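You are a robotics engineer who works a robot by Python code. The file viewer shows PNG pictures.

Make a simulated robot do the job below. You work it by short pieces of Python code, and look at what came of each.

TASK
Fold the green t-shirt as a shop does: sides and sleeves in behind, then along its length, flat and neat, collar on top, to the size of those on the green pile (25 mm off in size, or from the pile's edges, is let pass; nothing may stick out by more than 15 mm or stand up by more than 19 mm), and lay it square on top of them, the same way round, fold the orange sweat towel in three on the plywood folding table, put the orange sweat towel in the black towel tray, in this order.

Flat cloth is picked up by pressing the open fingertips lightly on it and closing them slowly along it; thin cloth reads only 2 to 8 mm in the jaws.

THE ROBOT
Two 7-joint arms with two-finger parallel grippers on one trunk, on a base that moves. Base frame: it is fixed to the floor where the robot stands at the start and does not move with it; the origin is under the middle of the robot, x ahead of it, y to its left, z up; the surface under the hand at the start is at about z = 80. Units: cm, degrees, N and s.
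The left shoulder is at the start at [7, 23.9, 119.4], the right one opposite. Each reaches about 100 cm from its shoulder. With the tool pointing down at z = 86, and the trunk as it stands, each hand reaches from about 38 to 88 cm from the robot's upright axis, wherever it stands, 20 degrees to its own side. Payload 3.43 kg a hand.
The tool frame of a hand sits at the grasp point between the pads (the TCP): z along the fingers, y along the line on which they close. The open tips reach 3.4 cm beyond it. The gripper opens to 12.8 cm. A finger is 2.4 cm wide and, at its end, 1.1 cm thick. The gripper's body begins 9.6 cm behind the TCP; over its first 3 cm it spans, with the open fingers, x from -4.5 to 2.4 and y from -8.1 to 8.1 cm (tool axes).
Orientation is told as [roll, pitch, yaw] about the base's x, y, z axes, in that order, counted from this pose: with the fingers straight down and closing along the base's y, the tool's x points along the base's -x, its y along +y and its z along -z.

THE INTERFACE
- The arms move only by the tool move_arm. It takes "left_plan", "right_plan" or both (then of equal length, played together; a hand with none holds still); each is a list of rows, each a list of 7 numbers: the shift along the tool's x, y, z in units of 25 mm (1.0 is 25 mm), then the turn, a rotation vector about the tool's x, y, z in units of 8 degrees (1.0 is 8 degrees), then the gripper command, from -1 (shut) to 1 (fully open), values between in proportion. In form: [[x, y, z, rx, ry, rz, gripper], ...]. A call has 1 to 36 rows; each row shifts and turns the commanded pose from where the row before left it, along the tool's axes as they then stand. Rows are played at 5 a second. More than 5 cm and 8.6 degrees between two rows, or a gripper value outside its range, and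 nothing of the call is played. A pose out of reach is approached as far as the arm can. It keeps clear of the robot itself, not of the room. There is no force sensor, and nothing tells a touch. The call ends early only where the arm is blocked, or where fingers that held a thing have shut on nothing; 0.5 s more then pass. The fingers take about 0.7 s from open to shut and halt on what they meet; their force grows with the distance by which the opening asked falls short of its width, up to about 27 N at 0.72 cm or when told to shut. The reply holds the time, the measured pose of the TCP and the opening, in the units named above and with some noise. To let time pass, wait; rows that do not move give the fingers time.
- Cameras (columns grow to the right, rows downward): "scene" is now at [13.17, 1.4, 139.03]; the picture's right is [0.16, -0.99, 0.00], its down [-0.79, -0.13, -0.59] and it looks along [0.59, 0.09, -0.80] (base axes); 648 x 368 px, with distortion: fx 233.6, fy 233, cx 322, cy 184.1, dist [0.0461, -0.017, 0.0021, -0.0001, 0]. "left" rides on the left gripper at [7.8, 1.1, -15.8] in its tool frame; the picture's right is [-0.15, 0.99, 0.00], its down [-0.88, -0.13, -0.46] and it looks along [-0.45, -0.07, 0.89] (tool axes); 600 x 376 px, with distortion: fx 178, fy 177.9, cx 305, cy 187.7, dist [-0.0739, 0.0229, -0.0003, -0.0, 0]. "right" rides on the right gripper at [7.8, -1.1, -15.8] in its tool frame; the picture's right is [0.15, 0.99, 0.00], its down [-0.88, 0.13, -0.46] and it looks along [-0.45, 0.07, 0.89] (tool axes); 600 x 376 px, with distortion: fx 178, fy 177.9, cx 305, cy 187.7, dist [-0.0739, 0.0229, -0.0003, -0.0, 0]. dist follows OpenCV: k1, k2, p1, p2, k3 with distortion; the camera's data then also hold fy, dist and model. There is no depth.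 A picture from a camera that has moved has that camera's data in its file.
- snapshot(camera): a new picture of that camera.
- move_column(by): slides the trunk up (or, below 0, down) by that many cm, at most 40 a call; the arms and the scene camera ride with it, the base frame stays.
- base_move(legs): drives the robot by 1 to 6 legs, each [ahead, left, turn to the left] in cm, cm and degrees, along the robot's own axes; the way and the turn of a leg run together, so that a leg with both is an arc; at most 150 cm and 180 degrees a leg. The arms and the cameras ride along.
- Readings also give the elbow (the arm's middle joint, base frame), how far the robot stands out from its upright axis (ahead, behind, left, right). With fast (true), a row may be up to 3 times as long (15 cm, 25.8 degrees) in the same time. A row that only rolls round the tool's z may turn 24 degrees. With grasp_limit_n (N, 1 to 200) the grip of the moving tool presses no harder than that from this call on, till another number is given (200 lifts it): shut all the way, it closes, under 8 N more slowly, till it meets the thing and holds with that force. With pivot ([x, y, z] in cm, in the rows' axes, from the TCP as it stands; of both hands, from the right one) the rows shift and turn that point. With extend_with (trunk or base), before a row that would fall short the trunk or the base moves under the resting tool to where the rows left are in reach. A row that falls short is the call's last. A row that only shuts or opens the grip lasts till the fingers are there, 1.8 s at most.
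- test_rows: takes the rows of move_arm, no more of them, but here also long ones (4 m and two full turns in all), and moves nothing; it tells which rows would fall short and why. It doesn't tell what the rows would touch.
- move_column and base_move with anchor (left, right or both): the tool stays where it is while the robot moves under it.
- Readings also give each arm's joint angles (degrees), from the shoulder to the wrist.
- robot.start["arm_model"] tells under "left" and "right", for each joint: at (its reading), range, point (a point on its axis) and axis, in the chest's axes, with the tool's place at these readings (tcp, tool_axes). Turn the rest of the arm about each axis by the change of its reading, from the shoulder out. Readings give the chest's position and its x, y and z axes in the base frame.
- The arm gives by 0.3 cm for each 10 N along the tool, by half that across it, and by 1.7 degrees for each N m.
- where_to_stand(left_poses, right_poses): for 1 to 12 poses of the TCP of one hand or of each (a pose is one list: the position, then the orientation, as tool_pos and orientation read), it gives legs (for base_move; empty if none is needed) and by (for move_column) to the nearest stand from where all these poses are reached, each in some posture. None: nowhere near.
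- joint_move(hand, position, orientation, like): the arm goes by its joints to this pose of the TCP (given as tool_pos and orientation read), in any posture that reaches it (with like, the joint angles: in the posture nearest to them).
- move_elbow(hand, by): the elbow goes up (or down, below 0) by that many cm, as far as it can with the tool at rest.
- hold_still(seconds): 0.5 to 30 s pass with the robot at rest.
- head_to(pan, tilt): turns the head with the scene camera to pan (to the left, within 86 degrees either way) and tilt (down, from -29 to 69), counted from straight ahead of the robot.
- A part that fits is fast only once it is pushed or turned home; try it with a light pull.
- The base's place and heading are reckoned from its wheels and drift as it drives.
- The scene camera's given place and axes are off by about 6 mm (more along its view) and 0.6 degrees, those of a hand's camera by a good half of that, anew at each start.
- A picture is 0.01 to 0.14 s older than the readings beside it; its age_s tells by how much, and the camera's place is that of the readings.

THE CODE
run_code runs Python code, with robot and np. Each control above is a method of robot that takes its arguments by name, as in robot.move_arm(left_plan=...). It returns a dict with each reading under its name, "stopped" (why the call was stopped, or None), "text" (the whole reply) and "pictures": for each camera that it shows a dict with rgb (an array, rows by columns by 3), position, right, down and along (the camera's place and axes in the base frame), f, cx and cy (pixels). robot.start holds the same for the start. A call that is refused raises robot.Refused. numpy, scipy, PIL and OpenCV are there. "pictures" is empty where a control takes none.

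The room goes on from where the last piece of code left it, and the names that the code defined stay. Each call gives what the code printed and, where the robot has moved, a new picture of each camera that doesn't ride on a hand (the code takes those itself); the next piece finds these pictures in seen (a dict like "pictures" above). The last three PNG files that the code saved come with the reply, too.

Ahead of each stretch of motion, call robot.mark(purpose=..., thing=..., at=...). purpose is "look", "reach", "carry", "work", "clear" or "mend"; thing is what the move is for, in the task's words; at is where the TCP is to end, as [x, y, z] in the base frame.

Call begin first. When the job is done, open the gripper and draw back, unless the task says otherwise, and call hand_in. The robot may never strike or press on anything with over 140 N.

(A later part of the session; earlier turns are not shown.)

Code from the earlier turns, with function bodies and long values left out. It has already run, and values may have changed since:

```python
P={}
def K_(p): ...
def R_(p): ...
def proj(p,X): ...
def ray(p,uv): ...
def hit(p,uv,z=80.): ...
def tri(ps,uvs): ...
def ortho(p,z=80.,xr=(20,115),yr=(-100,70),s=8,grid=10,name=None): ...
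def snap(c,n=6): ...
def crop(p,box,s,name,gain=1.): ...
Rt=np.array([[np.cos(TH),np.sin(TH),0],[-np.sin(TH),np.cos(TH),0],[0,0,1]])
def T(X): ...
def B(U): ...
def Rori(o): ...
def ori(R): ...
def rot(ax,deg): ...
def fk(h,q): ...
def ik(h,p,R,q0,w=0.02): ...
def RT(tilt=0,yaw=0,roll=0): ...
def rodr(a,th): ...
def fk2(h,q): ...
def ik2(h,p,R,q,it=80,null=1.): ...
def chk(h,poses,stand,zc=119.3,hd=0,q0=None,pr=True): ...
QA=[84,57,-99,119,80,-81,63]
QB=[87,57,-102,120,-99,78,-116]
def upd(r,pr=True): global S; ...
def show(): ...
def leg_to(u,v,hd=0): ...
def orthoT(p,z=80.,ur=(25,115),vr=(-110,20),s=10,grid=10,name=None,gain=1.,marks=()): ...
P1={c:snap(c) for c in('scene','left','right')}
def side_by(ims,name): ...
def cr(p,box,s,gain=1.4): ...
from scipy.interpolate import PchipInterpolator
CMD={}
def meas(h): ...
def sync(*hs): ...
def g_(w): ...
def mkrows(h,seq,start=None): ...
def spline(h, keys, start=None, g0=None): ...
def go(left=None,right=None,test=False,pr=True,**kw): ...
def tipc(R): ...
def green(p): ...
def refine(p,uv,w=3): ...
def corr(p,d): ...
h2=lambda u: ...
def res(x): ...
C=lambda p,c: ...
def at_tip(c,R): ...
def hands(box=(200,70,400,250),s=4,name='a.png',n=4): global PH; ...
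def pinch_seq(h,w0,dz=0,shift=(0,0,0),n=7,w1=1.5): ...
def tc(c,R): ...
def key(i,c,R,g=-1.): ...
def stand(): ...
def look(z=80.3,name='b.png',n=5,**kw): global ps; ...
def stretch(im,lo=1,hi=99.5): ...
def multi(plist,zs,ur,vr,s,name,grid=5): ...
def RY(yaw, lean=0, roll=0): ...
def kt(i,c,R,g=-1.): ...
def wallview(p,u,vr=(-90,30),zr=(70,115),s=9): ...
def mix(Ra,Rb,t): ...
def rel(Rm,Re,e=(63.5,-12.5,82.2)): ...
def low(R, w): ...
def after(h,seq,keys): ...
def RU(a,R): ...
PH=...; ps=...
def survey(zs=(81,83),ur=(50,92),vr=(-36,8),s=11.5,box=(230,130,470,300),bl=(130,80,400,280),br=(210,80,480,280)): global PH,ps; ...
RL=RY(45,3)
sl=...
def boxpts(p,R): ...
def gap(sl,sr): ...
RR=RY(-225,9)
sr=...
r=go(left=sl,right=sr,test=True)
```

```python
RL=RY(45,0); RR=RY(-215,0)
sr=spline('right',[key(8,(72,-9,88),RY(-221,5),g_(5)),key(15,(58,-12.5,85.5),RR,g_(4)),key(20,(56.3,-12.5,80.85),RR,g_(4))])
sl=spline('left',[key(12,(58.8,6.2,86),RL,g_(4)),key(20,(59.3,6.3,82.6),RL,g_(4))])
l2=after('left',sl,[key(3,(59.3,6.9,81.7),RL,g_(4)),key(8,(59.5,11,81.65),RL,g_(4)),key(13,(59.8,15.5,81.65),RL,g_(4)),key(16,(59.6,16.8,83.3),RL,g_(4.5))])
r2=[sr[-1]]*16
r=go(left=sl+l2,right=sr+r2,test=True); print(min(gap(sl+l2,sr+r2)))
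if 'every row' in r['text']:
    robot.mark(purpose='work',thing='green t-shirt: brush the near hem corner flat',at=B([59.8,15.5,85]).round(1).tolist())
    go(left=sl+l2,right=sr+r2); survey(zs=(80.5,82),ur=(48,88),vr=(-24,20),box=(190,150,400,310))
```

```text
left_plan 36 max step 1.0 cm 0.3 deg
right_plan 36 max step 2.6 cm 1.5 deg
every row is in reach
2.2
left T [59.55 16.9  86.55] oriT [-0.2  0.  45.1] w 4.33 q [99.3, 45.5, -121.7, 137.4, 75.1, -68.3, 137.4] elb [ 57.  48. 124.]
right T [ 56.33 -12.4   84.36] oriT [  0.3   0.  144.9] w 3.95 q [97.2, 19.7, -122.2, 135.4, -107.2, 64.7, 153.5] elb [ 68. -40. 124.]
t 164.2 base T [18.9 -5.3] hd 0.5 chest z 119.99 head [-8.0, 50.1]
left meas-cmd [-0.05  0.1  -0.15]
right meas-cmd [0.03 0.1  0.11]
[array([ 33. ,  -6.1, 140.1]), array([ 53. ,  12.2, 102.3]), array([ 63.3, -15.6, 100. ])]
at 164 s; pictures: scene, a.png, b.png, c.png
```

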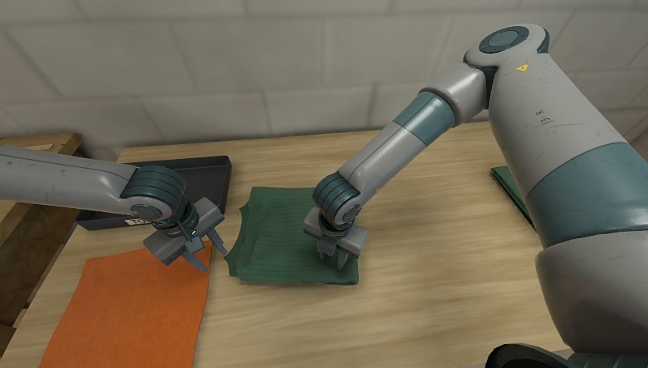

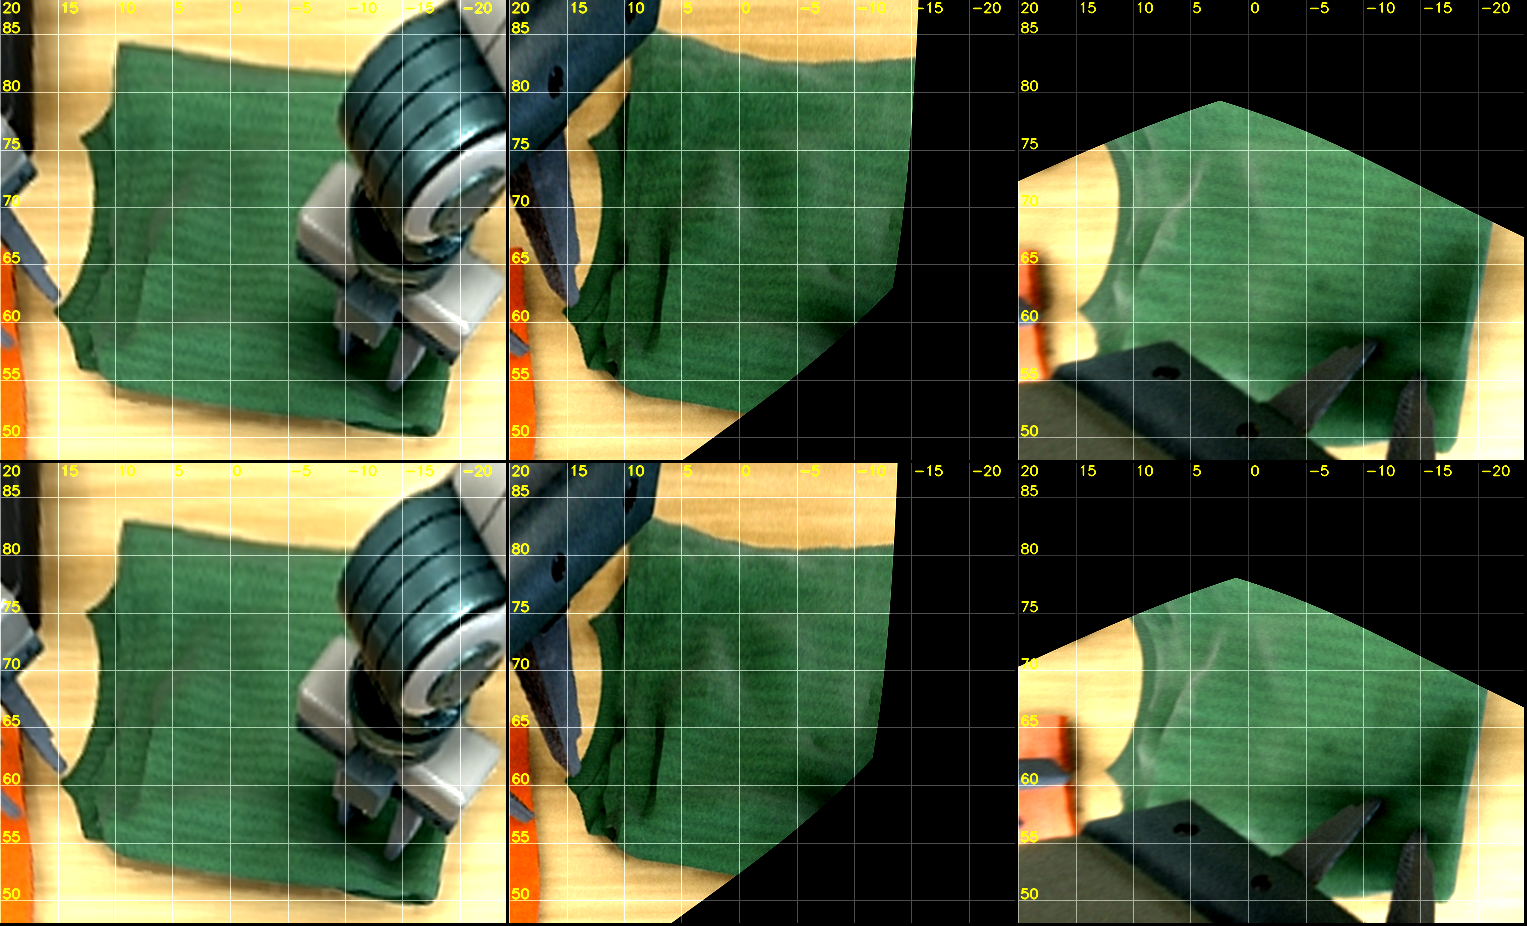

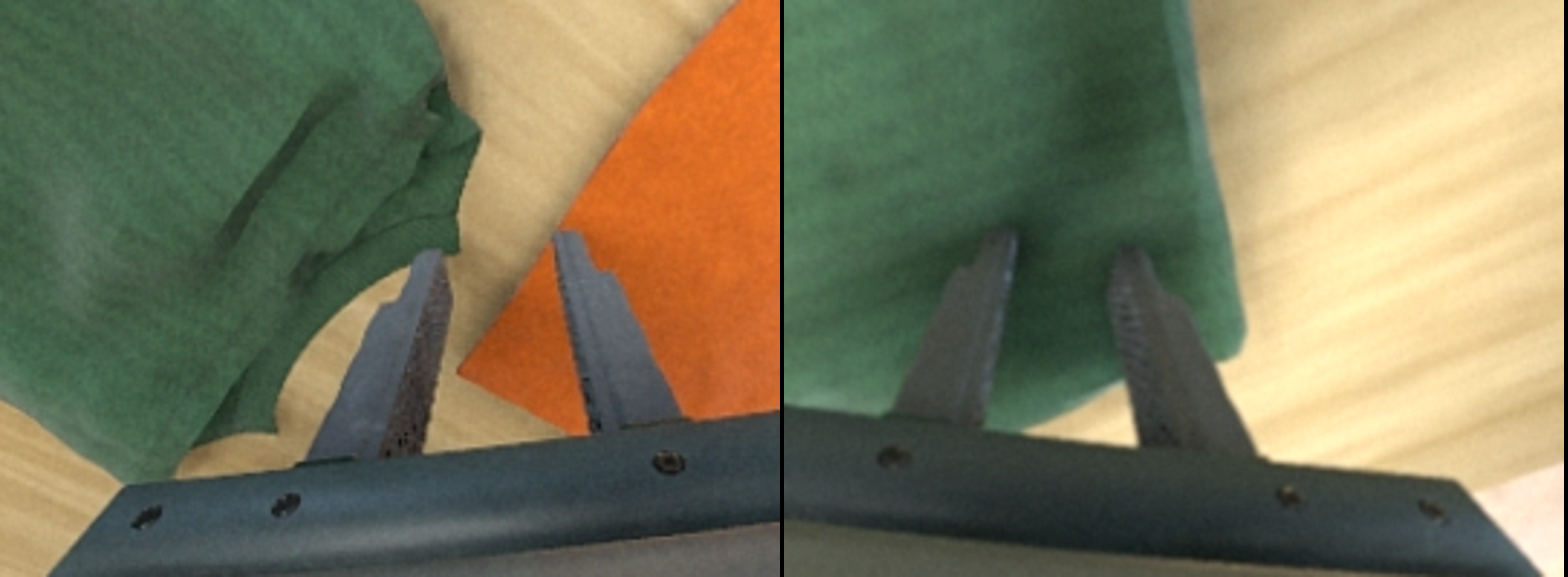

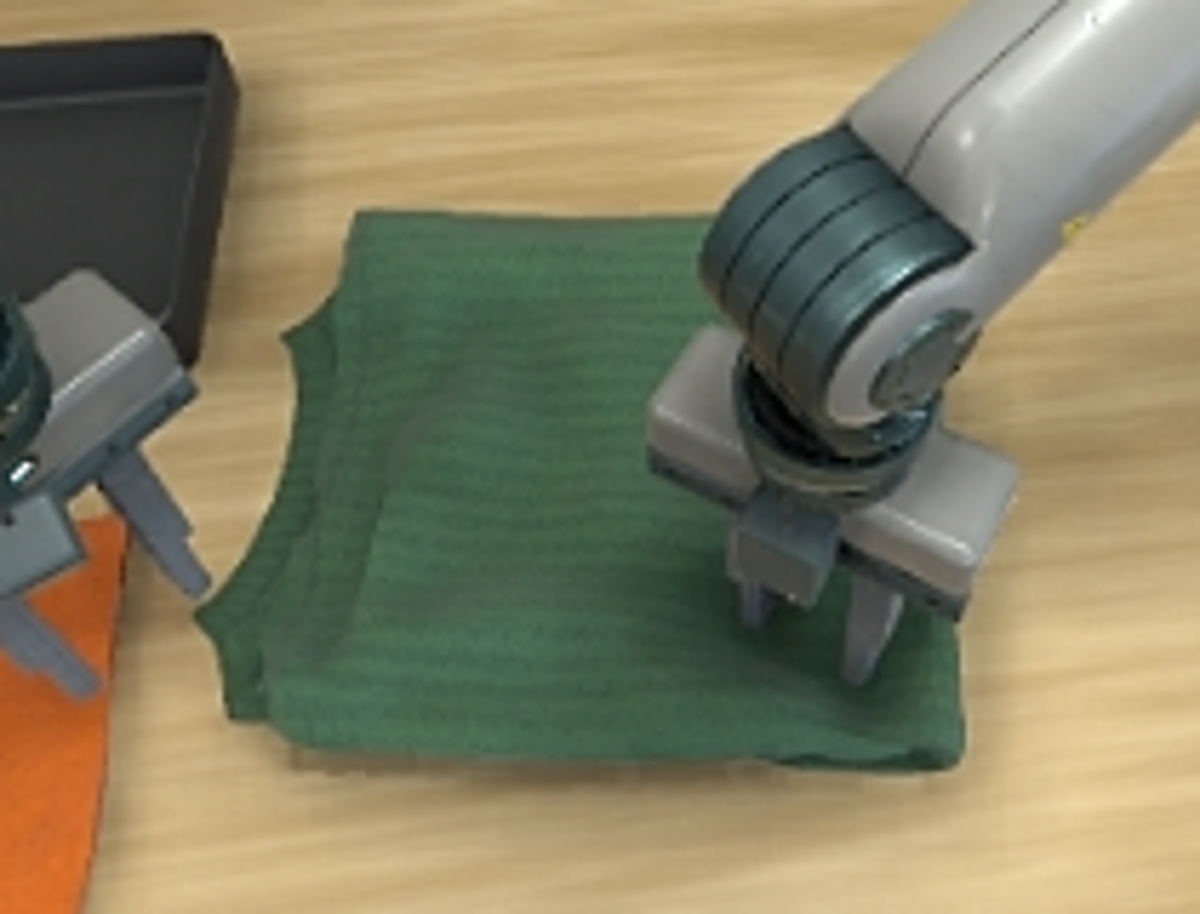

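```python
# the stand's leg: two earlier left-camera pictures give a line in space
def plane(p,a,b):
    r=ray(p,[h2(a),h2(b)]); n=np.cross(r[0],r[1]); return n/np.linalg.norm(n),p['position']
n1,o1=plane(C(P['left'],'left'),(110,190),(2,180)); n2,o2=plane(C(P1['left'],'left'),(160,105),(2,60))
dv=np.cross(n1,n2); dv/=dv[2]; x0=np.linalg.solve([n1,n2,[0,0,1]],[n1@o1,n2@o2,0]); print('leg foot',T(x0).round(),'at z=70',T(x0+70*dv).round())
print('foot P1',T(hit(C(P1['left'],'left'),[h2((163,113))],0)).round(), 'wall foot',T(hit(C(P1['left'],'left'),[h2((130,318)),h2((2,195))],0)).round())
def RP(psi,tilt,lean,head=0):  # lean about the closing axis, then fingers tipped toward +u by tilt, all turned by head
    return rot([0,0,1],head)@rot([0,1,0],-tilt)@RY(psi,lean)
for st_,zc in[((0,-84),119.5),((-3,-84),119.5),((0,-84),128)]:
  print(st_,zc)
  for lean in(10,20):
    chk('left',[(tc((u,-75.7,z),RP(-90,t,lean)),RP(-90,t,lean)) for u,z,t in[(82,113,25),(68,99,45),(54,86,60),(48,86,60)]],st_,zc,q0=QA)
    for psi,ln,q0 in[(-90,-lean,QB),(-270,lean,[87,57,-102,120,-99,78,120])]:
        chk('right',[(tc((u,-92.3,z),RP(psi,t,ln)),RP(psi,t,ln)) for u,z,t in[(82,113,25),(68,99,45),(54,86,60),(48,86,60)]],st_,zc,q0=q0)
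```

```text
leg foot [ -21. -133.    0.] at z=70 [ -15. -118.   70.]
foot P1 [[ -16. -124.    0.]] wall foot [[  41. -186.    0.]
 [   0. -187.    0.]]
(0, -84) 119.5
   l [81.0, -75.0, 116.0] err 0.0 margin 39 [105, 20, -91, 68, 90, -75, -44] elbow [46.0, -48.0, 131.0]
   l [66.0, -75.0, 101.0] err 0.0 margin 22 [93, 36, -97, 121, 44, -73, 1] elbow [43.0, -38.0, 121.0]
   l [51.0, -75.0, 88.0] err 0.0 margin 4 [50, 36, -90, 140, -10, -93, -3] elbow [34.0, -38.0, 96.0]
   l [45.0, -75.0, 88.0] err 3.5 margin 1 [20, 30, -65, 143, -20, -93, -29] elbow [21.0, -41.0, 84.0]
   r [81.0, -93.0, 116.0] err 0.0 margin 40 [107, 20, -93, 67, -88, 74, -43] elbow [46.0, -120.0, 131.0]
   r [66.0, -93.0, 101.0] err 0.0 margin 23 [95, 35, -100, 121, -136, 71, 3] elbow [43.0, -130.0, 122.0]
   r [51.0, -93.0, 88.0] err 5.8 margin 1 [99, 8, -146, 140, -163, 98, 63] elbow [49.0, -112.0, 124.0]
   r [45.0, -93.0, 88.0] err 4.4 margin 1 [95, 0, -146, 143, -163, 110, 71] elbow [49.0, -106.0, 121.0]
   r [81.0, -93.0, 116.0] err 0.0 margin 35 [107, 20, -93, 67, -88, 74, 137] elbow [46.0, -120.0, 131.0]
   r [66.0, -93.0, 101.0] err 0.0 margin 16 [62, 29, -57, 121, -145, 94, 155] elbow [42.0, -126.0, 103.0]
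   r [51.0, -93.0, 88.0] err 17.8 margin 1 [43, 36, -81, 143, -163, 96, 170] elbow [32.0, -131.0, 93.0]
   r [45.0, -93.0, 88.0] err 22.4 margin 1 [48, 36, -94, 143, -163, 105, 171] elbow [34.0, -131.0, 95.0]
   l [81.0, -75.0, 116.0] err 0.0 margin 43 [102, 24, -85, 69, 94, -71, -49] elbow [46.0, -45.0, 128.0]
   l [66.0, -75.0, 101.0] err 0.0 margin 22 [86, 42, -90, 121, 45, -62, -8] elbow [41.0, -34.0, 117.0]
   l [51.0, -75.0, 88.0] err 0.0 margin 4 [49, 44, -88, 140, -9, -75, -3] elbow [31.0, -33.0, 98.0]
   l [45.0, -75.0, 88.0] err 4.1 margin 1 [33, 43, -79, 143, -15, -81, -12] elbow [25.0, -33.0, 92.0]
   r [81.0, -93.0, 116.0] err 0.0 margin 45 [104, 24, -89, 68, -83, 69, -49] elbow [46.0, -123.0, 129.0]
   r [66.0, -93.0, 101.0] err 0.0 margin 23 [87, 41, -90, 121, -135, 62, -8] elbow [41.0, -134.0, 118.0]
   r [51.0, -93.0, 88.0] err 9.8 margin 1 [6, 23, -33, 141, -163, 74, -55] elbow [14.0, -123.0, 80.0]
   r [45.0, -93.0, 88.0] err 5.6 margin 1 [-15, -16, -5, 143, -163, 77, -107] elbow [-1.0, -96.0, 79.0]
   r [81.0, -93.0, 116.0] err 0.0 margin 40 [104, 24, -89, 68, -83, 69, 131] elbow [46.0, -123.0, 129.0]
   r [66.0, -93.0, 101.0] err 0.0 margin 22 [57, 33, -50, 121, -139, 84, 149] elbow [39.0, -129.0, 101.0]
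   r [51.0, -93.0, 88.0] err 4.7 margin 1 [-6, -10, -7, 140, -163, 77, 81] elbow [6.0, -100.0, 77.0]
   r [45.0, -93.0, 88.0] err 5.5 margin 1 [-15, -17, -5, 143, -163, 77, 73] elbow [-1.0, -95.0, 79.0]
(-3, -84) 119.5
   l [81.0, -75.0, 116.0] err 0.0 margin 39 [104, 16, -90, 58, 91, -76, -50] elbow [44.0, -51.0, 130.0]
   l [66.0, -75.0, 101.0] err 0.0 margin 28 [92, 35, -95, 116, 45, -70, -4] elbow [41.0, -38.0, 120.0]
   l [51.0, -75.0, 88.0] err 0.0 margin 8 [54, 37, -91, 136, -6, -89, 0] elbow [33.0, -37.0, 98.0]
   l [45.0, -75.0, 88.0] err 0.4 margin 1 [31, 34, -73, 143, -15, -94, -19] elbow [24.0, -39.0, 88.0]
   r [81.0, -93.0, 116.0] err 0.0 margin 38 [106, 16, -93, 57, -87, 74, -50] elbow [44.0, -117.0, 131.0]
   r [66.0, -93.0, 101.0] err 0.0 margin 28 [95, 34, -99, 115, -134, 68, -1] elbow [41.0, -129.0, 122.0]
   r [51.0, -93.0, 88.0] err 7.8 margin 1 [99, 12, -146, 137, -163, 92, 58] elbow [46.0, -115.0, 124.0]
   r [45.0, -93.0, 88.0] err 4.4 margin 1 [97, 4, -146, 143, -163, 104, 66] elbow [46.0, -109.0, 122.0]
   r [81.0, -93.0, 116.0] err 0.0 margin 39 [106, 16, -93, 57, -87, 74, 130] elbow [44.0, -117.0, 131.0]
   r [66.0, -93.0, 101.0] err 0.0 margin 18 [64, 29, -59, 115, -144, 90, 154] elbow [39.0, -126.0, 104.0]
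   r [51.0, -93.0, 88.0] err 16.4 margin 1 [39, 35, -72, 140, -163, 91, 163] elbow [28.0, -130.0, 91.0]
   r [45.0, -93.0, 88.0] err 19.7 margin 1 [47, 36, -90, 143, -163, 100, 171] elbow [30.0, -131.0, 95.0]
   l [81.0, -75.0, 116.0] err 0.0 margin 43 [101, 21, -84, 59, 95, -72, -55] elbow [44.0, -48.0, 128.0]
   l [66.0, -75.0, 101.0] err 0.0 margin 28 [86, 41, -89, 115, 47, -60, -12] elbow [38.0, -35.0, 117.0]
   l [51.0, -75.0, 88.0] err 0.0 margin 8 [51, 44, -87, 136, -6, -71, -2] elbow [29.0, -33.0, 99.0]
   l [45.0, -75.0, 88.0] err 0.6 margin 1 [39, 44, -80, 143, -11, -78, -9] elbow [25.0, -33.0, 94.0]
   r [81.0, -93.0, 116.0] err 0.0 margin 43 [103, 20, -89, 59, -81, 70, -55] elbow [44.0, -120.0, 129.0]
   r [66.0, -93.0, 101.0] err 0.0 margin 28 [87, 40, -91, 115, -133, 59, -11] elbow [38.0, -133.0, 118.0]
   r [51.0, -93.0, 88.0] err 7.3 margin 1 [6, 17, -26, 136, -163, 73, -64] elbow [11.0, -119.0, 79.0]
   r [45.0, -93.0, 88.0] err 4.3 margin 1 [-10, -15, -5, 143, -163, 78, -105] elbow [-1.0, -97.0, 78.0]
   r [81.0, -93.0, 116.0] err 0.0 margin 43 [103, 20, -89, 59, -82, 70, 125] elbow [44.0, -120.0, 129.0]
   r [66.0, -93.0, 101.0] err 0.0 margin 24 [60, 33, -53, 115, -138, 79, 147] elbow [37.0, -129.0, 102.0]
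   r [51.0, -93.0, 88.0] err 4.9 margin 1 [-1, -4, -10, 136, -163, 76, 89] elbow [6.0, -105.0, 77.0]
   r [45.0, -93.0, 88.0] err 4.3 margin 1 [-10, -15, -4, 143, -163, 78, 75] elbow [-1.0, -97.0, 78.0]
(0, -84) 128
   l [81.0, -75.0, 116.0] err 0.0 margin 44 [98, 22, -91, 73, 84, -71, -40] elbow [47.0, -47.0, 134.0]
   l [66.0, -75.0, 101.0] err 0.0 margin 25 [81, 35, -95, 119, 33, -72, 0] elbow [43.0, -38.0, 122.0]
   l [51.0, -75.0, 88.0] err 0.0 margin 14 [37, 37, -87, 130, -20, -82, -3] elbow [29.0, -37.0, 99.0]
   l [45.0, -75.0, 88.0] err 0.0 margin 8 [17, 35, -72, 136, -28, -81, -18] elbow [18.0, -38.0, 93.0]
   r [81.0, -93.0, 116.0] err 0.0 margin 44 [99, 22, -93, 72, -95, 70, -40] elbow [47.0, -121.0, 135.0]
   r [66.0, -93.0, 101.0] err 0.0 margin 17 [84, 35, -100, 119, -147, 71, 3] elbow [43.0, -130.0, 124.0]
   r [51.0, -93.0, 88.0] err 7.6 margin 1 [89, 5, -146, 131, -163, 97, 65] elbow [49.0, -110.0, 125.0]
   r [45.0, -93.0, 88.0] err 6.5 margin 1 [86, -1, -146, 137, -163, 109, 72] elbow [49.0, -105.0, 122.0]
   r [81.0, -93.0, 116.0] err 0.0 margin 31 [98, 22, -91, 72, -96, 71, 140] elbow [47.0, -121.0, 134.0]
   r [66.0, -93.0, 101.0] err 0.0 margin 9 [52, 29, -58, 119, -154, 88, 153] elbow [38.0, -127.0, 106.0]
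   r [51.0, -93.0, 88.0] err 21.4 margin 1 [-3, 16, -34, 136, -163, 72, 123] elbow [7.0, -118.0, 86.0]
   r [45.0, -93.0, 88.0] err 4.4 margin 1 [-26, -22, -2, 136, -163, 55, 58] elbow [-8.0, -92.0, 91.0]
   l [81.0, -75.0, 116.0] err 0.0 margin 49 [95, 26, -86, 73, 89, -66, -47] elbow [46.0, -44.0, 132.0]
   l [66.0, -75.0, 101.0] err 0.0 margin 25 [74, 41, -89, 119, 34, -60, -8] elbow [40.0, -34.0, 119.0]
   l [51.0, -75.0, 88.0] err 0.0 margin 14 [37, 43, -85, 130, -19, -65, -2] elbow [27.0, -33.0, 102.0]
   l [45.0, -75.0, 88.0] err 0.0 margin 8 [24, 43, -79, 136, -25, -68, -9] elbow [21.0, -33.0, 98.0]
   r [81.0, -93.0, 116.0] err 0.0 margin 49 [96, 26, -89, 73, -89, 64, -46] elbow [46.0, -124.0, 133.0]
   r [66.0, -93.0, 101.0] err 0.0 margin 18 [72, 41, -85, 119, -146, 62, -11] elbow [39.0, -134.0, 117.0]
   r [51.0, -93.0, 88.0] err 1.7 margin 1 [-13, -10, -5, 130, -163, 61, -105] elbow [1.0, -100.0, 86.0]
   r [45.0, -93.0, 88.0] err 0.2 margin 1 [-22, -14, -3, 136, -163, 59, -112] elbow [-6.0, -98.0, 88.0]
   r [81.0, -93.0, 116.0] err 0.0 margin 38 [96, 26, -88, 73, -90, 65, 134] elbow [46.0, -124.0, 132.0]
   r [66.0, -93.0, 101.0] err 0.0 margin 16 [45, 32, -49, 119, -148, 77, 144] elbow [35.0, -129.0, 103.0]
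   r [51.0, -93.0, 88.0] err 0.9 margin 1 [-13, -13, -2, 130, -163, 62, 70] elbow [1.0, -98.0, 87.0]
   r [45.0, -93.0, 88.0] err 0.2 margin 1 [-22, -14, -3, 136, -163, 59, 68] elbow [-6.0, -98.0, 88.0]
at 164 s; pictures: none, as the robot has not moved
```

```python
robot.mark(purpose='reach',thing='green t-shirt (folded packet, at its collar end)',at=B([75.6,8.2,84]).round(1).tolist())
PS=-8.3
sr=spline('right',[key(4,(56.6,-12.5,84),RY(-215),g_(4)),key(13,(66,-12,93),RY(-205),g_(5))])
sl=spline('left',[key(4,(59.6,16.5,86),RY(35),g_(4.6)),key(13,(58.5,13,89),RY(PS),g_(5))])
go(left=sl,right=sr)
tgt=(tc((77,5,91),RY(PS-180)),RY(PS-180))
o=chk('right',[tgt],**stand(),q0=[95,5,-110,80,100,-70,-110])
upd(robot.joint_move(hand='right',position=B(tgt[0]).tolist(),orientation=ori(Rt.T@tgt[1]).tolist(),like=o[0][0].round(1).tolist()))
sync('right')
survey(zs=(80.4,82),ur=(46,88),vr=(-24,20),box=(190,150,400,310),bl=(150,60,450,260),br=(160,60,460,260))
```

```text
left T [58.48 13.04 92.34] oriT [ 0.   0.2 -8.3] w 4.92 q [107.0, 39.4, -118.7, 140.3, 84.8, -68.7, 89.6] elb [ 59.  44. 129.]
right T [ 65.97 -11.89  96.34] oriT [1.000e-01 0.000e+00 1.549e+02] w 4.88 q [110.4, 24.2, -114.1, 123.4, -82.3, 67.3, 119.4] elb [ 65. -43. 133.]
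t 167.4 base T [18.9 -5.3] hd 0.5 chest z 119.91 head [-8.0, 50.1]
left meas-cmd [-0.02  0.04 -0.06]
right meas-cmd [-0.03  0.11 -0.06]
   r [77.0, 5.0, 94.0] err 0.0 margin 24 [95, 2, -101, 83, 97, -80, -91] elbow [68.0, -27.0, 124.0]
left T [58.48 13.11 92.27] oriT [-0.1  0.2 -8.3] w 4.92 q [107.0, 39.4, -118.7, 140.4, 84.7, -68.7, 89.6] elb [ 59.  44. 129.]
right T [76.96  5.01 94.38] oriT [ 1.000e-01 -1.000e-01  1.717e+02] w 4.88 q [95.0, 3.4, -99.5, 86.3, 95.5, -81.2, -88.9] elb [ 69. -28. 123.]
t 173.6 base T [18.9 -5.3] hd 0.5 chest z 119.86 head [-8.0, 50.1]
[array([ 33.1,  -6.1, 140. ]), array([ 50.9,  15.6, 108. ]), array([ 84.6,   5.3, 110. ])]
at 174 s; pictures: scene, a.png, b.png, c.png
```

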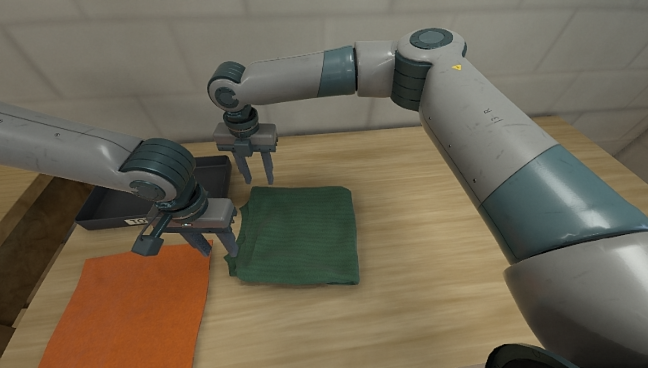

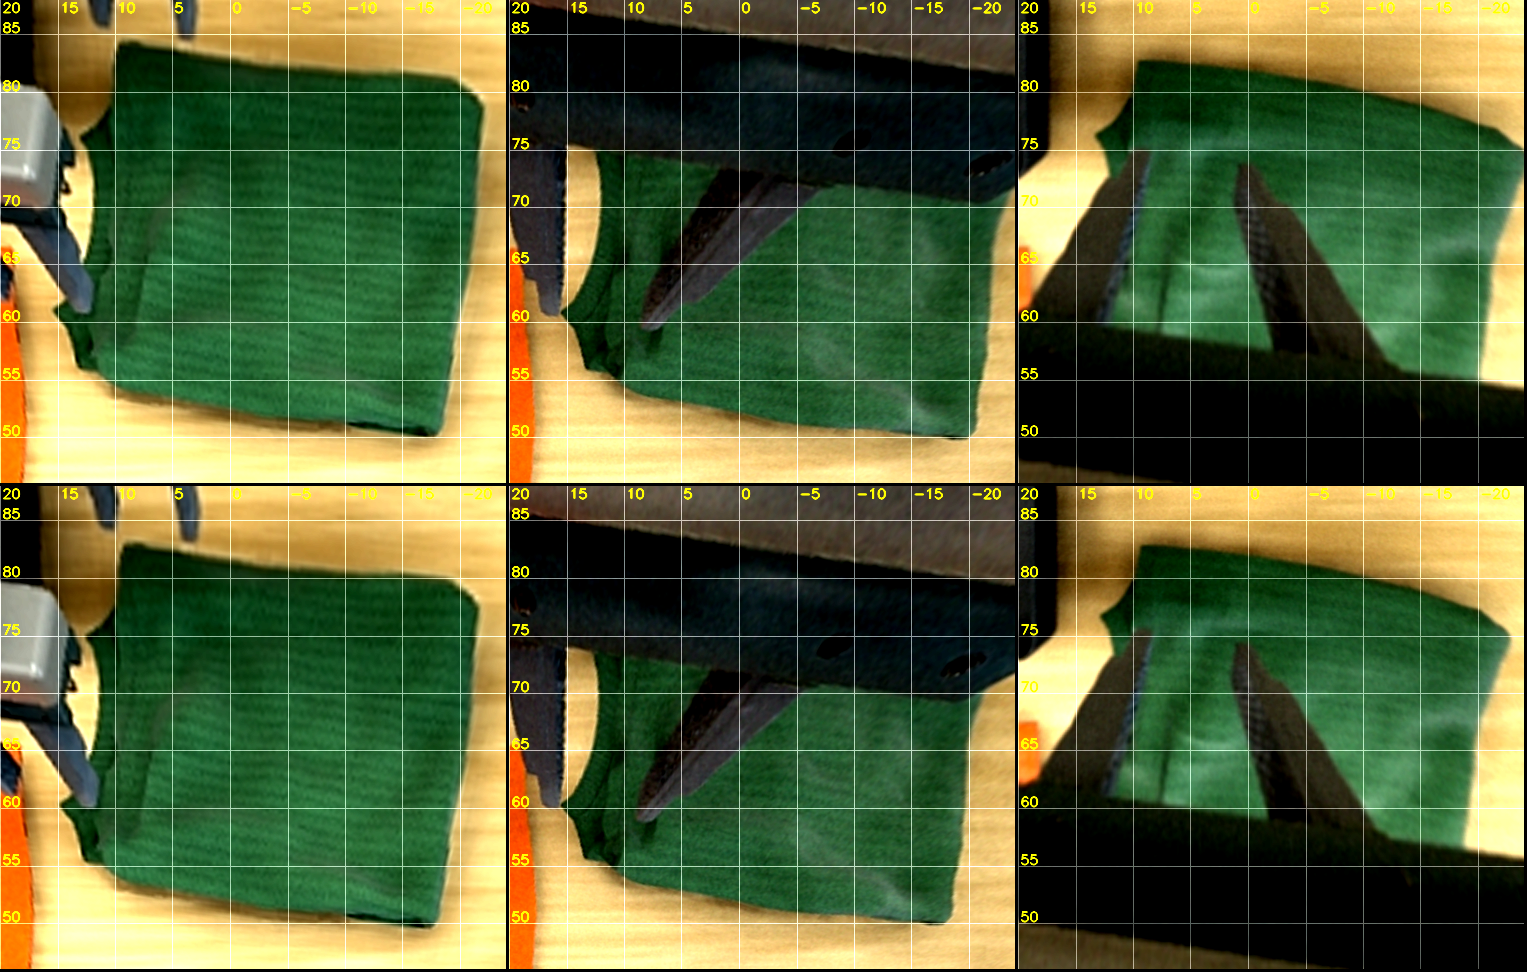

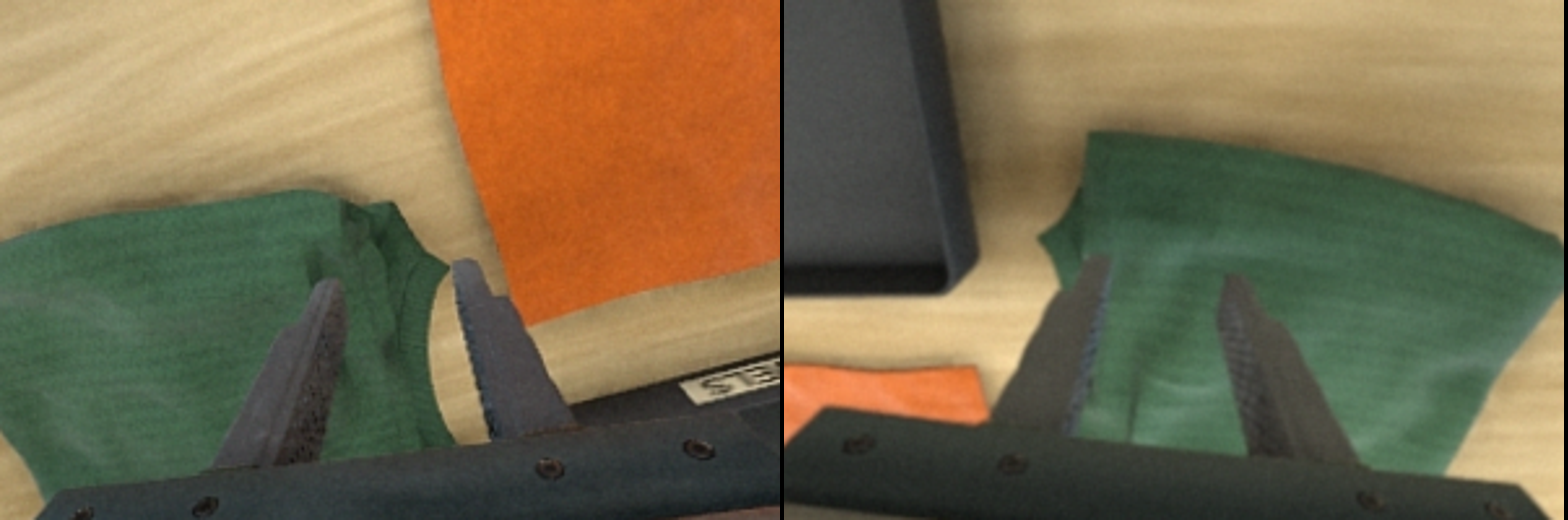

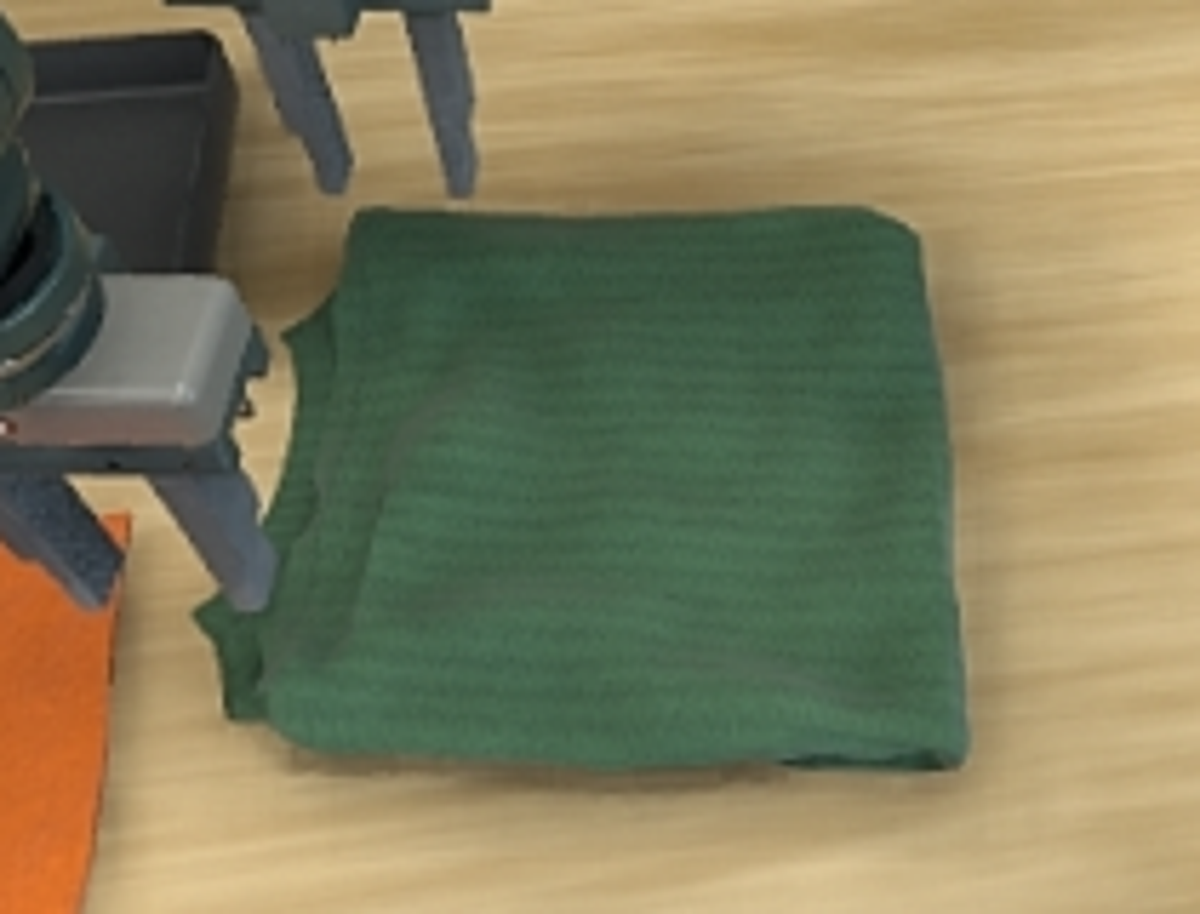

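```python
c0=np.array([68.6,14.35,0]); nn=np.array([0.146,0.989,0]); nn/=np.linalg.norm(nn); tt=np.array([nn[1],-nn[0],0])
PS=np.degrees(np.arctan2(tt[1],tt[0]))
def ppose(h,w,z,dz=0.5,n_in=-7.4):
    r=np.degrees(np.arcsin(dz/(w+1.1))); R=rot(tt,-r)@RY(PS if h=='left' else PS-180)
    yv=np.cos(np.radians(r))*nn-np.sin(np.radians(r))*np.array([0,0,1.])
    c=c0+tt*(-7.8 if h=='left' else 7.8)+nn*n_in+[0,0,z]+yv*w/2
    return tc(c,R),R
print(ppose('left',5,80.4)[1][:,2].round(2))
seqs={h:spline(h,[(7,*ppose(h,5,83.5),g_(5)),(12,*ppose(h,5,80.42),g_(5))]) for h in('left','right')}
cl={h:[(*ppose(h,w,80.45),g_(w)) for w in(4.5,4,3.5,3,2.5,2,1.6)]+[(*ppose(h,1.3,80.5),-1.)]*3 for h in seqs}
r=go(left=seqs['left']+cl['left'],right=seqs['right']+cl['right'],test=True); print(gap(seqs['left']+cl['left'],seqs['right']+cl['right']))
if 'every row' in r['text']:
    go(**seqs); hands(n=3)
```

```text
[-0.01 -0.08 -1.  ]
left_plan 22 max step 1.1 cm 1.4 deg
right_plan 22 max step 1.5 cm 1.4 deg
every row is in reach
[10.1, 9.5, 8.8, 7.9, 7.3, 6.8, 6.6, 6.6, 6.6, 6.6, 6.6, 6.6, 6.6, 6.6, 6.6, 6.6, 6.6, 6.6, 6.6, 6.6, 6.6, 6.6]
left T [60.17 11.03 84.02] oriT [-5.2  0.  -8.3] w 4.92 q [96.4, 38.3, -121.3, 133.8, 74.0, -62.0, 88.3] elb [ 61.  44. 122.]
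right T [75.68  8.63 83.92] oriT [4.500e+00 1.000e-01 1.716e+02] w 4.88 q [87.7, -5.1, -105.9, 77.2, 91.0, -78.5, -88.4] elb [ 69. -21. 117.]
t 176.2 base T [18.9 -5.3] hd 0.5 chest z 119.39 head [-8.0, 50.1]
left meas-cmd [-0.03  0.12  0.42]
right meas-cmd [ 0.04 -0.    0.32]
at 179 s; pictures: scene, a.png
```

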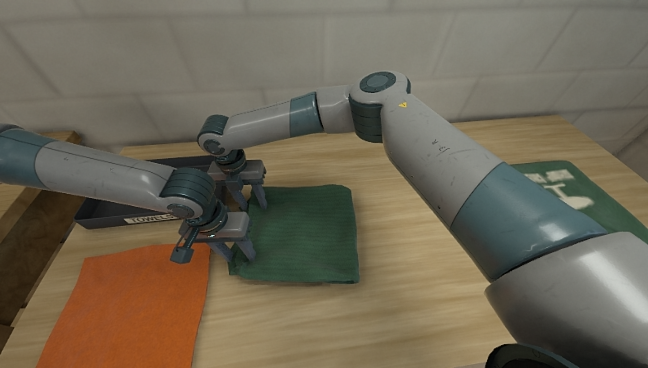

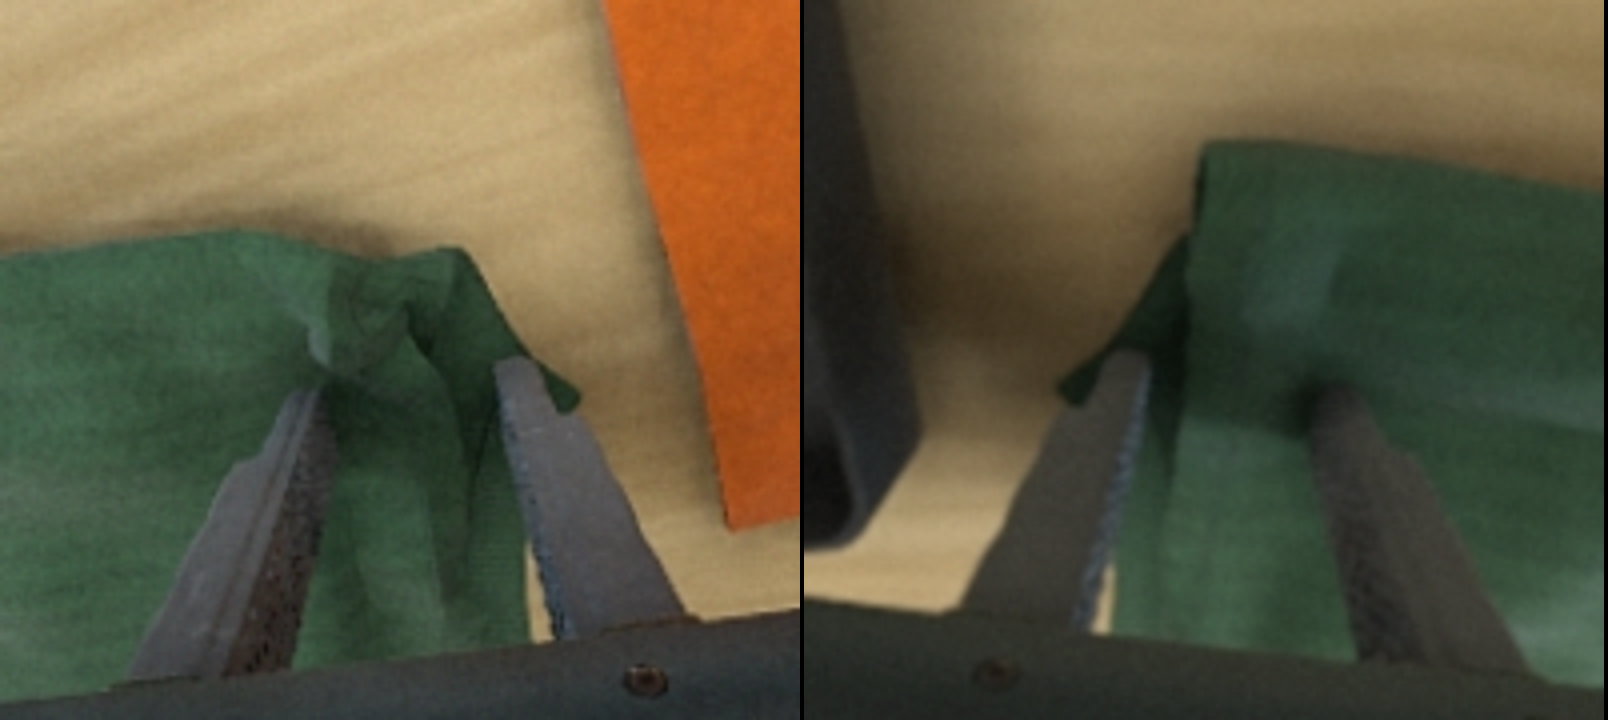

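```python
robot.mark(purpose='carry',thing='green t-shirt (folded) onto the green pile',at=B([51,-92,88]).round(1).tolist())
cl={h:[(*ppose(h,w,z,dz),g_(w)) for w in(4.5,4,3.5,3,2.5,2,1.6)]+[(*ppose(h,1.2,z+.03,dz*.85),-1.)]*3 for h,z,dz in(('left',80.58,.6),('right',80.5,.5))}
go(**cl); hands(n=3)
crop(C(snap('scene',2),'scene'),(190,150,400,310),5.5,'c.png',1.4)
```

```text
left T [60.    9.67 84.07] oriT [-12.8  -0.3  -8.2] w 0.65 q [94.3, 41.8, -119.5, 133.9, 73.8, -56.2, 85.1] elb [ 59.  46. 120.]
right T [75.39  7.28 83.99] oriT [ 10.4   0.2 171.8] w 0.85 q [88.2, -6.8, -107.2, 75.3, 92.4, -83.4, -89.0] elb [ 68. -20. 117.]
t 181.4 base T [18.9 -5.3] hd 0.5 chest z 119.34 head [-8.0, 50.1]
left meas-cmd [-0.    0.18  0.28]
right meas-cmd [-0.02  0.18  0.23]
at 185 s; pictures: scene, a.png, c.png
```

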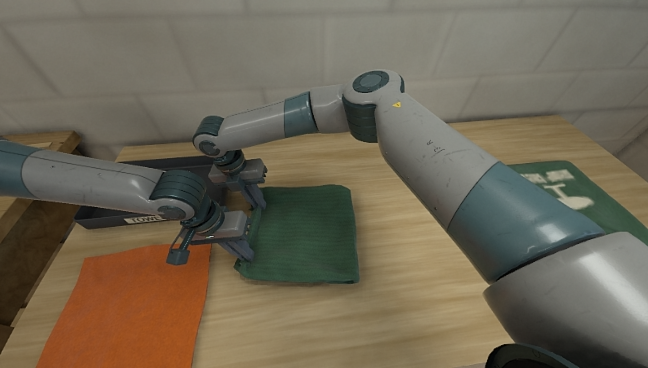

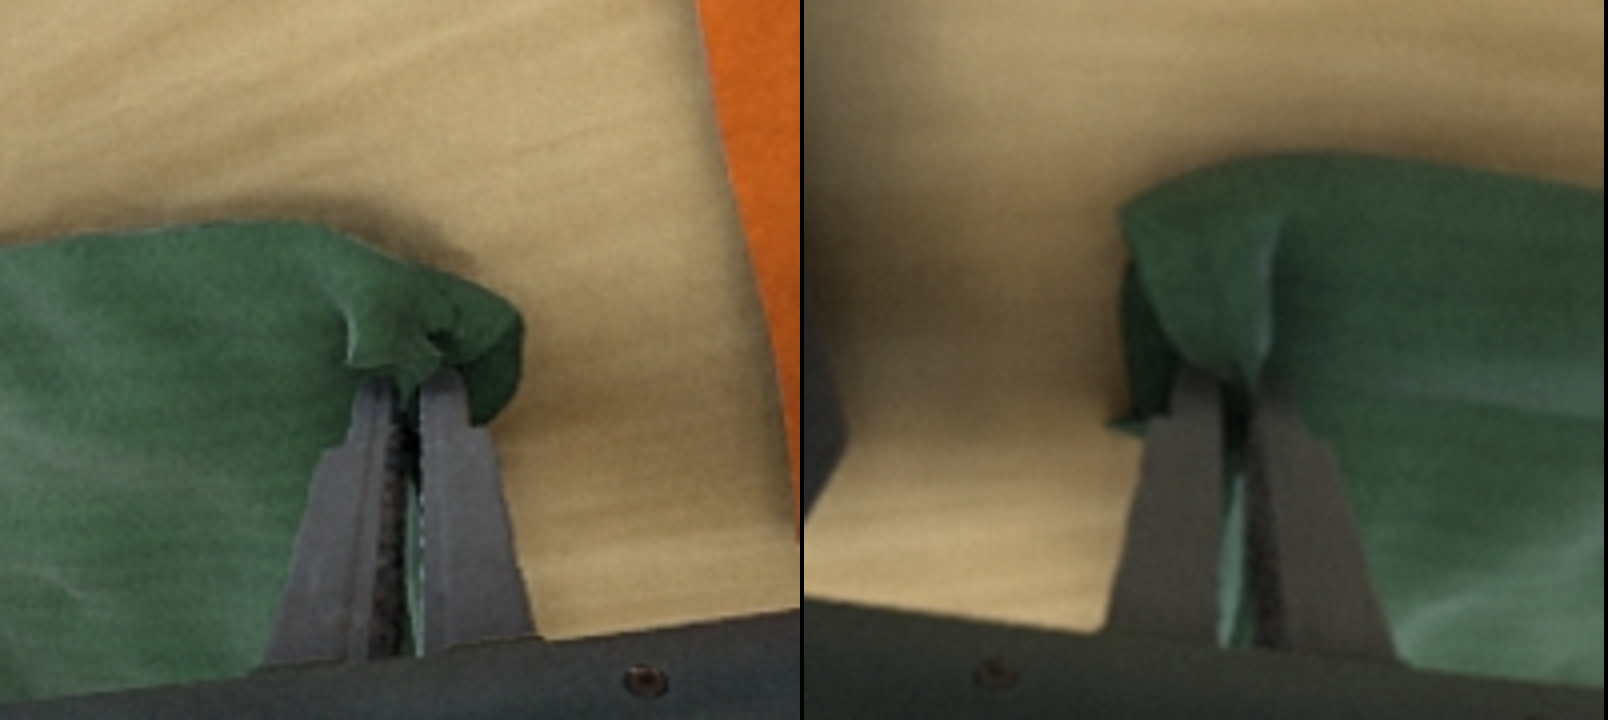

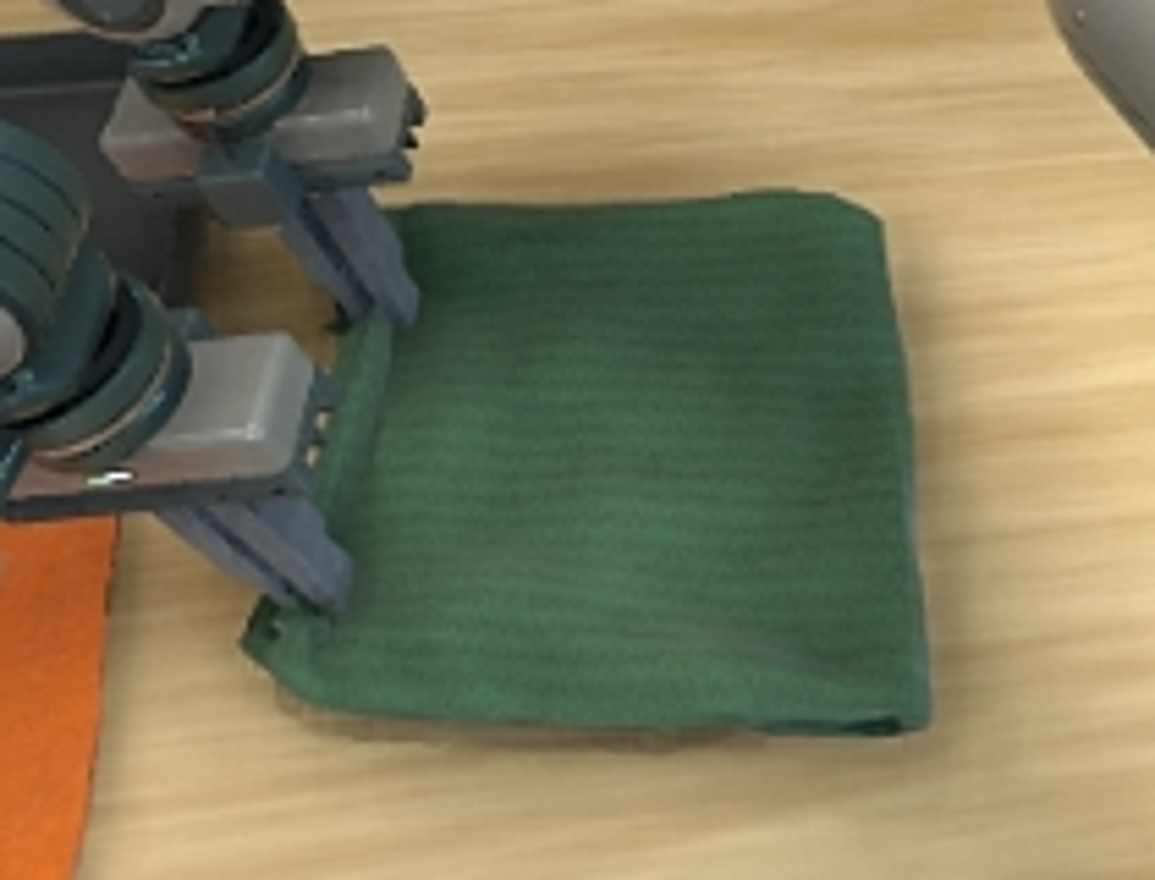

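```python
show()
TIP={h:CMD[h][0]+3.4*CMD[h][1][:,2] for h in CMD}; print(TIP)
mid0=(TIP['left']+TIP['right'])/2; HS=np.linalg.norm((TIP['left']-TIP['right'])[:2])/2; print(mid0,HS)
def pair(mid,ang,tilt=0,lean=0,hs=None):
    # ang: direction (deg) from the left hand to the right one; tilt>0: fingers point to the print side's direction
    hs=hs or HS; t=np.array([np.cos(np.radians(ang)),np.sin(np.radians(ang)),0]); out={}
    for h,s,psi in(('left',-1,ang),('right',1,ang-180)):
        R=rot(t,tilt)@RY(psi,lean); out[h]=(tc(np.array(mid,float)+s*hs*t,R),R)
    return out
def pairseq(keys,start=None):
    # keys: (row, mid, ang, tilt, lean[, grip]); splined in these terms so that the hands keep their distance
    from scipy.interpolate import CubicHermiteSpline
    ks=[(0,)+tuple(start or PAIR)]+list(keys); t=np.array([k[0] for k in ks],float); n=int(t[-1])
    Y=np.array([[*k[1],k[2],k[3],k[4]] for k in ks],float); d_=PchipInterpolator(t,Y)(t,1); d_[0]*=.3; d_[-1]*=.2
    V=CubicHermiteSpline(t,Y,d_)(np.arange(1,n+1)); g=np.interp(np.arange(1,n+1),t,[k[5] if len(k)>5 else -1 for k in ks])
    ps_=[pair(v[:3],v[3],v[4],v[5]) for v in V]
    return {h:[(*p[h],float(gg)) for p,gg in zip(ps_,g)] for h in('left','right')}
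PAIR=(mid0,PS,-11.5,0)
m1=mid0-4.5*nn+[0,0,10]
ks=[(3,mid0-.6*nn+[0,0,2.8],PS,-9,0),(8,m1,PS,0,0)]
sq=pairseq(ks); r=go(**sq,test=True)
if 'every row' in r['text']:
    go(**sq); PAIR=ks[-1][1:5]; hands(box=(130,40,470,260),s=2.3,n=2)
    crop(C(snap('scene',2),'scene'),(190,130,400,310),5.5,'c.png',1.4)
```

```text
left T [60.    9.67 84.07] oriT [-12.8  -0.3  -8.2] w 0.65 q [94.3, 41.8, -119.5, 133.9, 73.8, -56.2, 85.1] elb [ 59.  46. 120.]
right T [75.39  7.28 83.99] oriT [ 10.4   0.2 171.8] w 0.85 q [88.2, -6.8, -107.2, 75.3, 92.4, -83.4, -89.0] elb [ 68. -20. 117.]
t 181.4 base T [18.9 -5.3] hd 0.5 chest z 119.34 head [-8.0, 50.1]
{'left': array([59.88836662,  8.74725052, 80.47695652]), 'right': array([75.32178393,  6.47356378, 80.41913043])}
[67.60507527  7.61040715 80.44804348] 7.800000339698065
left_plan 8 max step 2.1 cm 2.3 deg
right_plan 8 max step 2.1 cm 2.3 deg
every row is in reach
left T [59.18  4.41 93.74] oriT [-0.3  0.1 -8.3] w 0.4 q [106.5, 26.2, -112.2, 135.2, 90.2, -69.0, 97.1] elb [ 64.  36. 130.]
right T [74.67  2.02 93.86] oriT [1.000e-01 1.000e-01 1.716e+02] w 0.45 q [95.5, 7.9, -99.6, 94.8, 94.4, -80.8, -84.8] elb [ 69. -31. 123.]
t 186.9 base T [18.9 -5.3] hd 0.5 chest z 119.31 head [-8.0, 50.1]
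left meas-cmd [-0.05  0.11 -0.11]
right meas-cmd [0.01 0.   0.01]
at 187 s; pictures: scene, a.png, c.png
```

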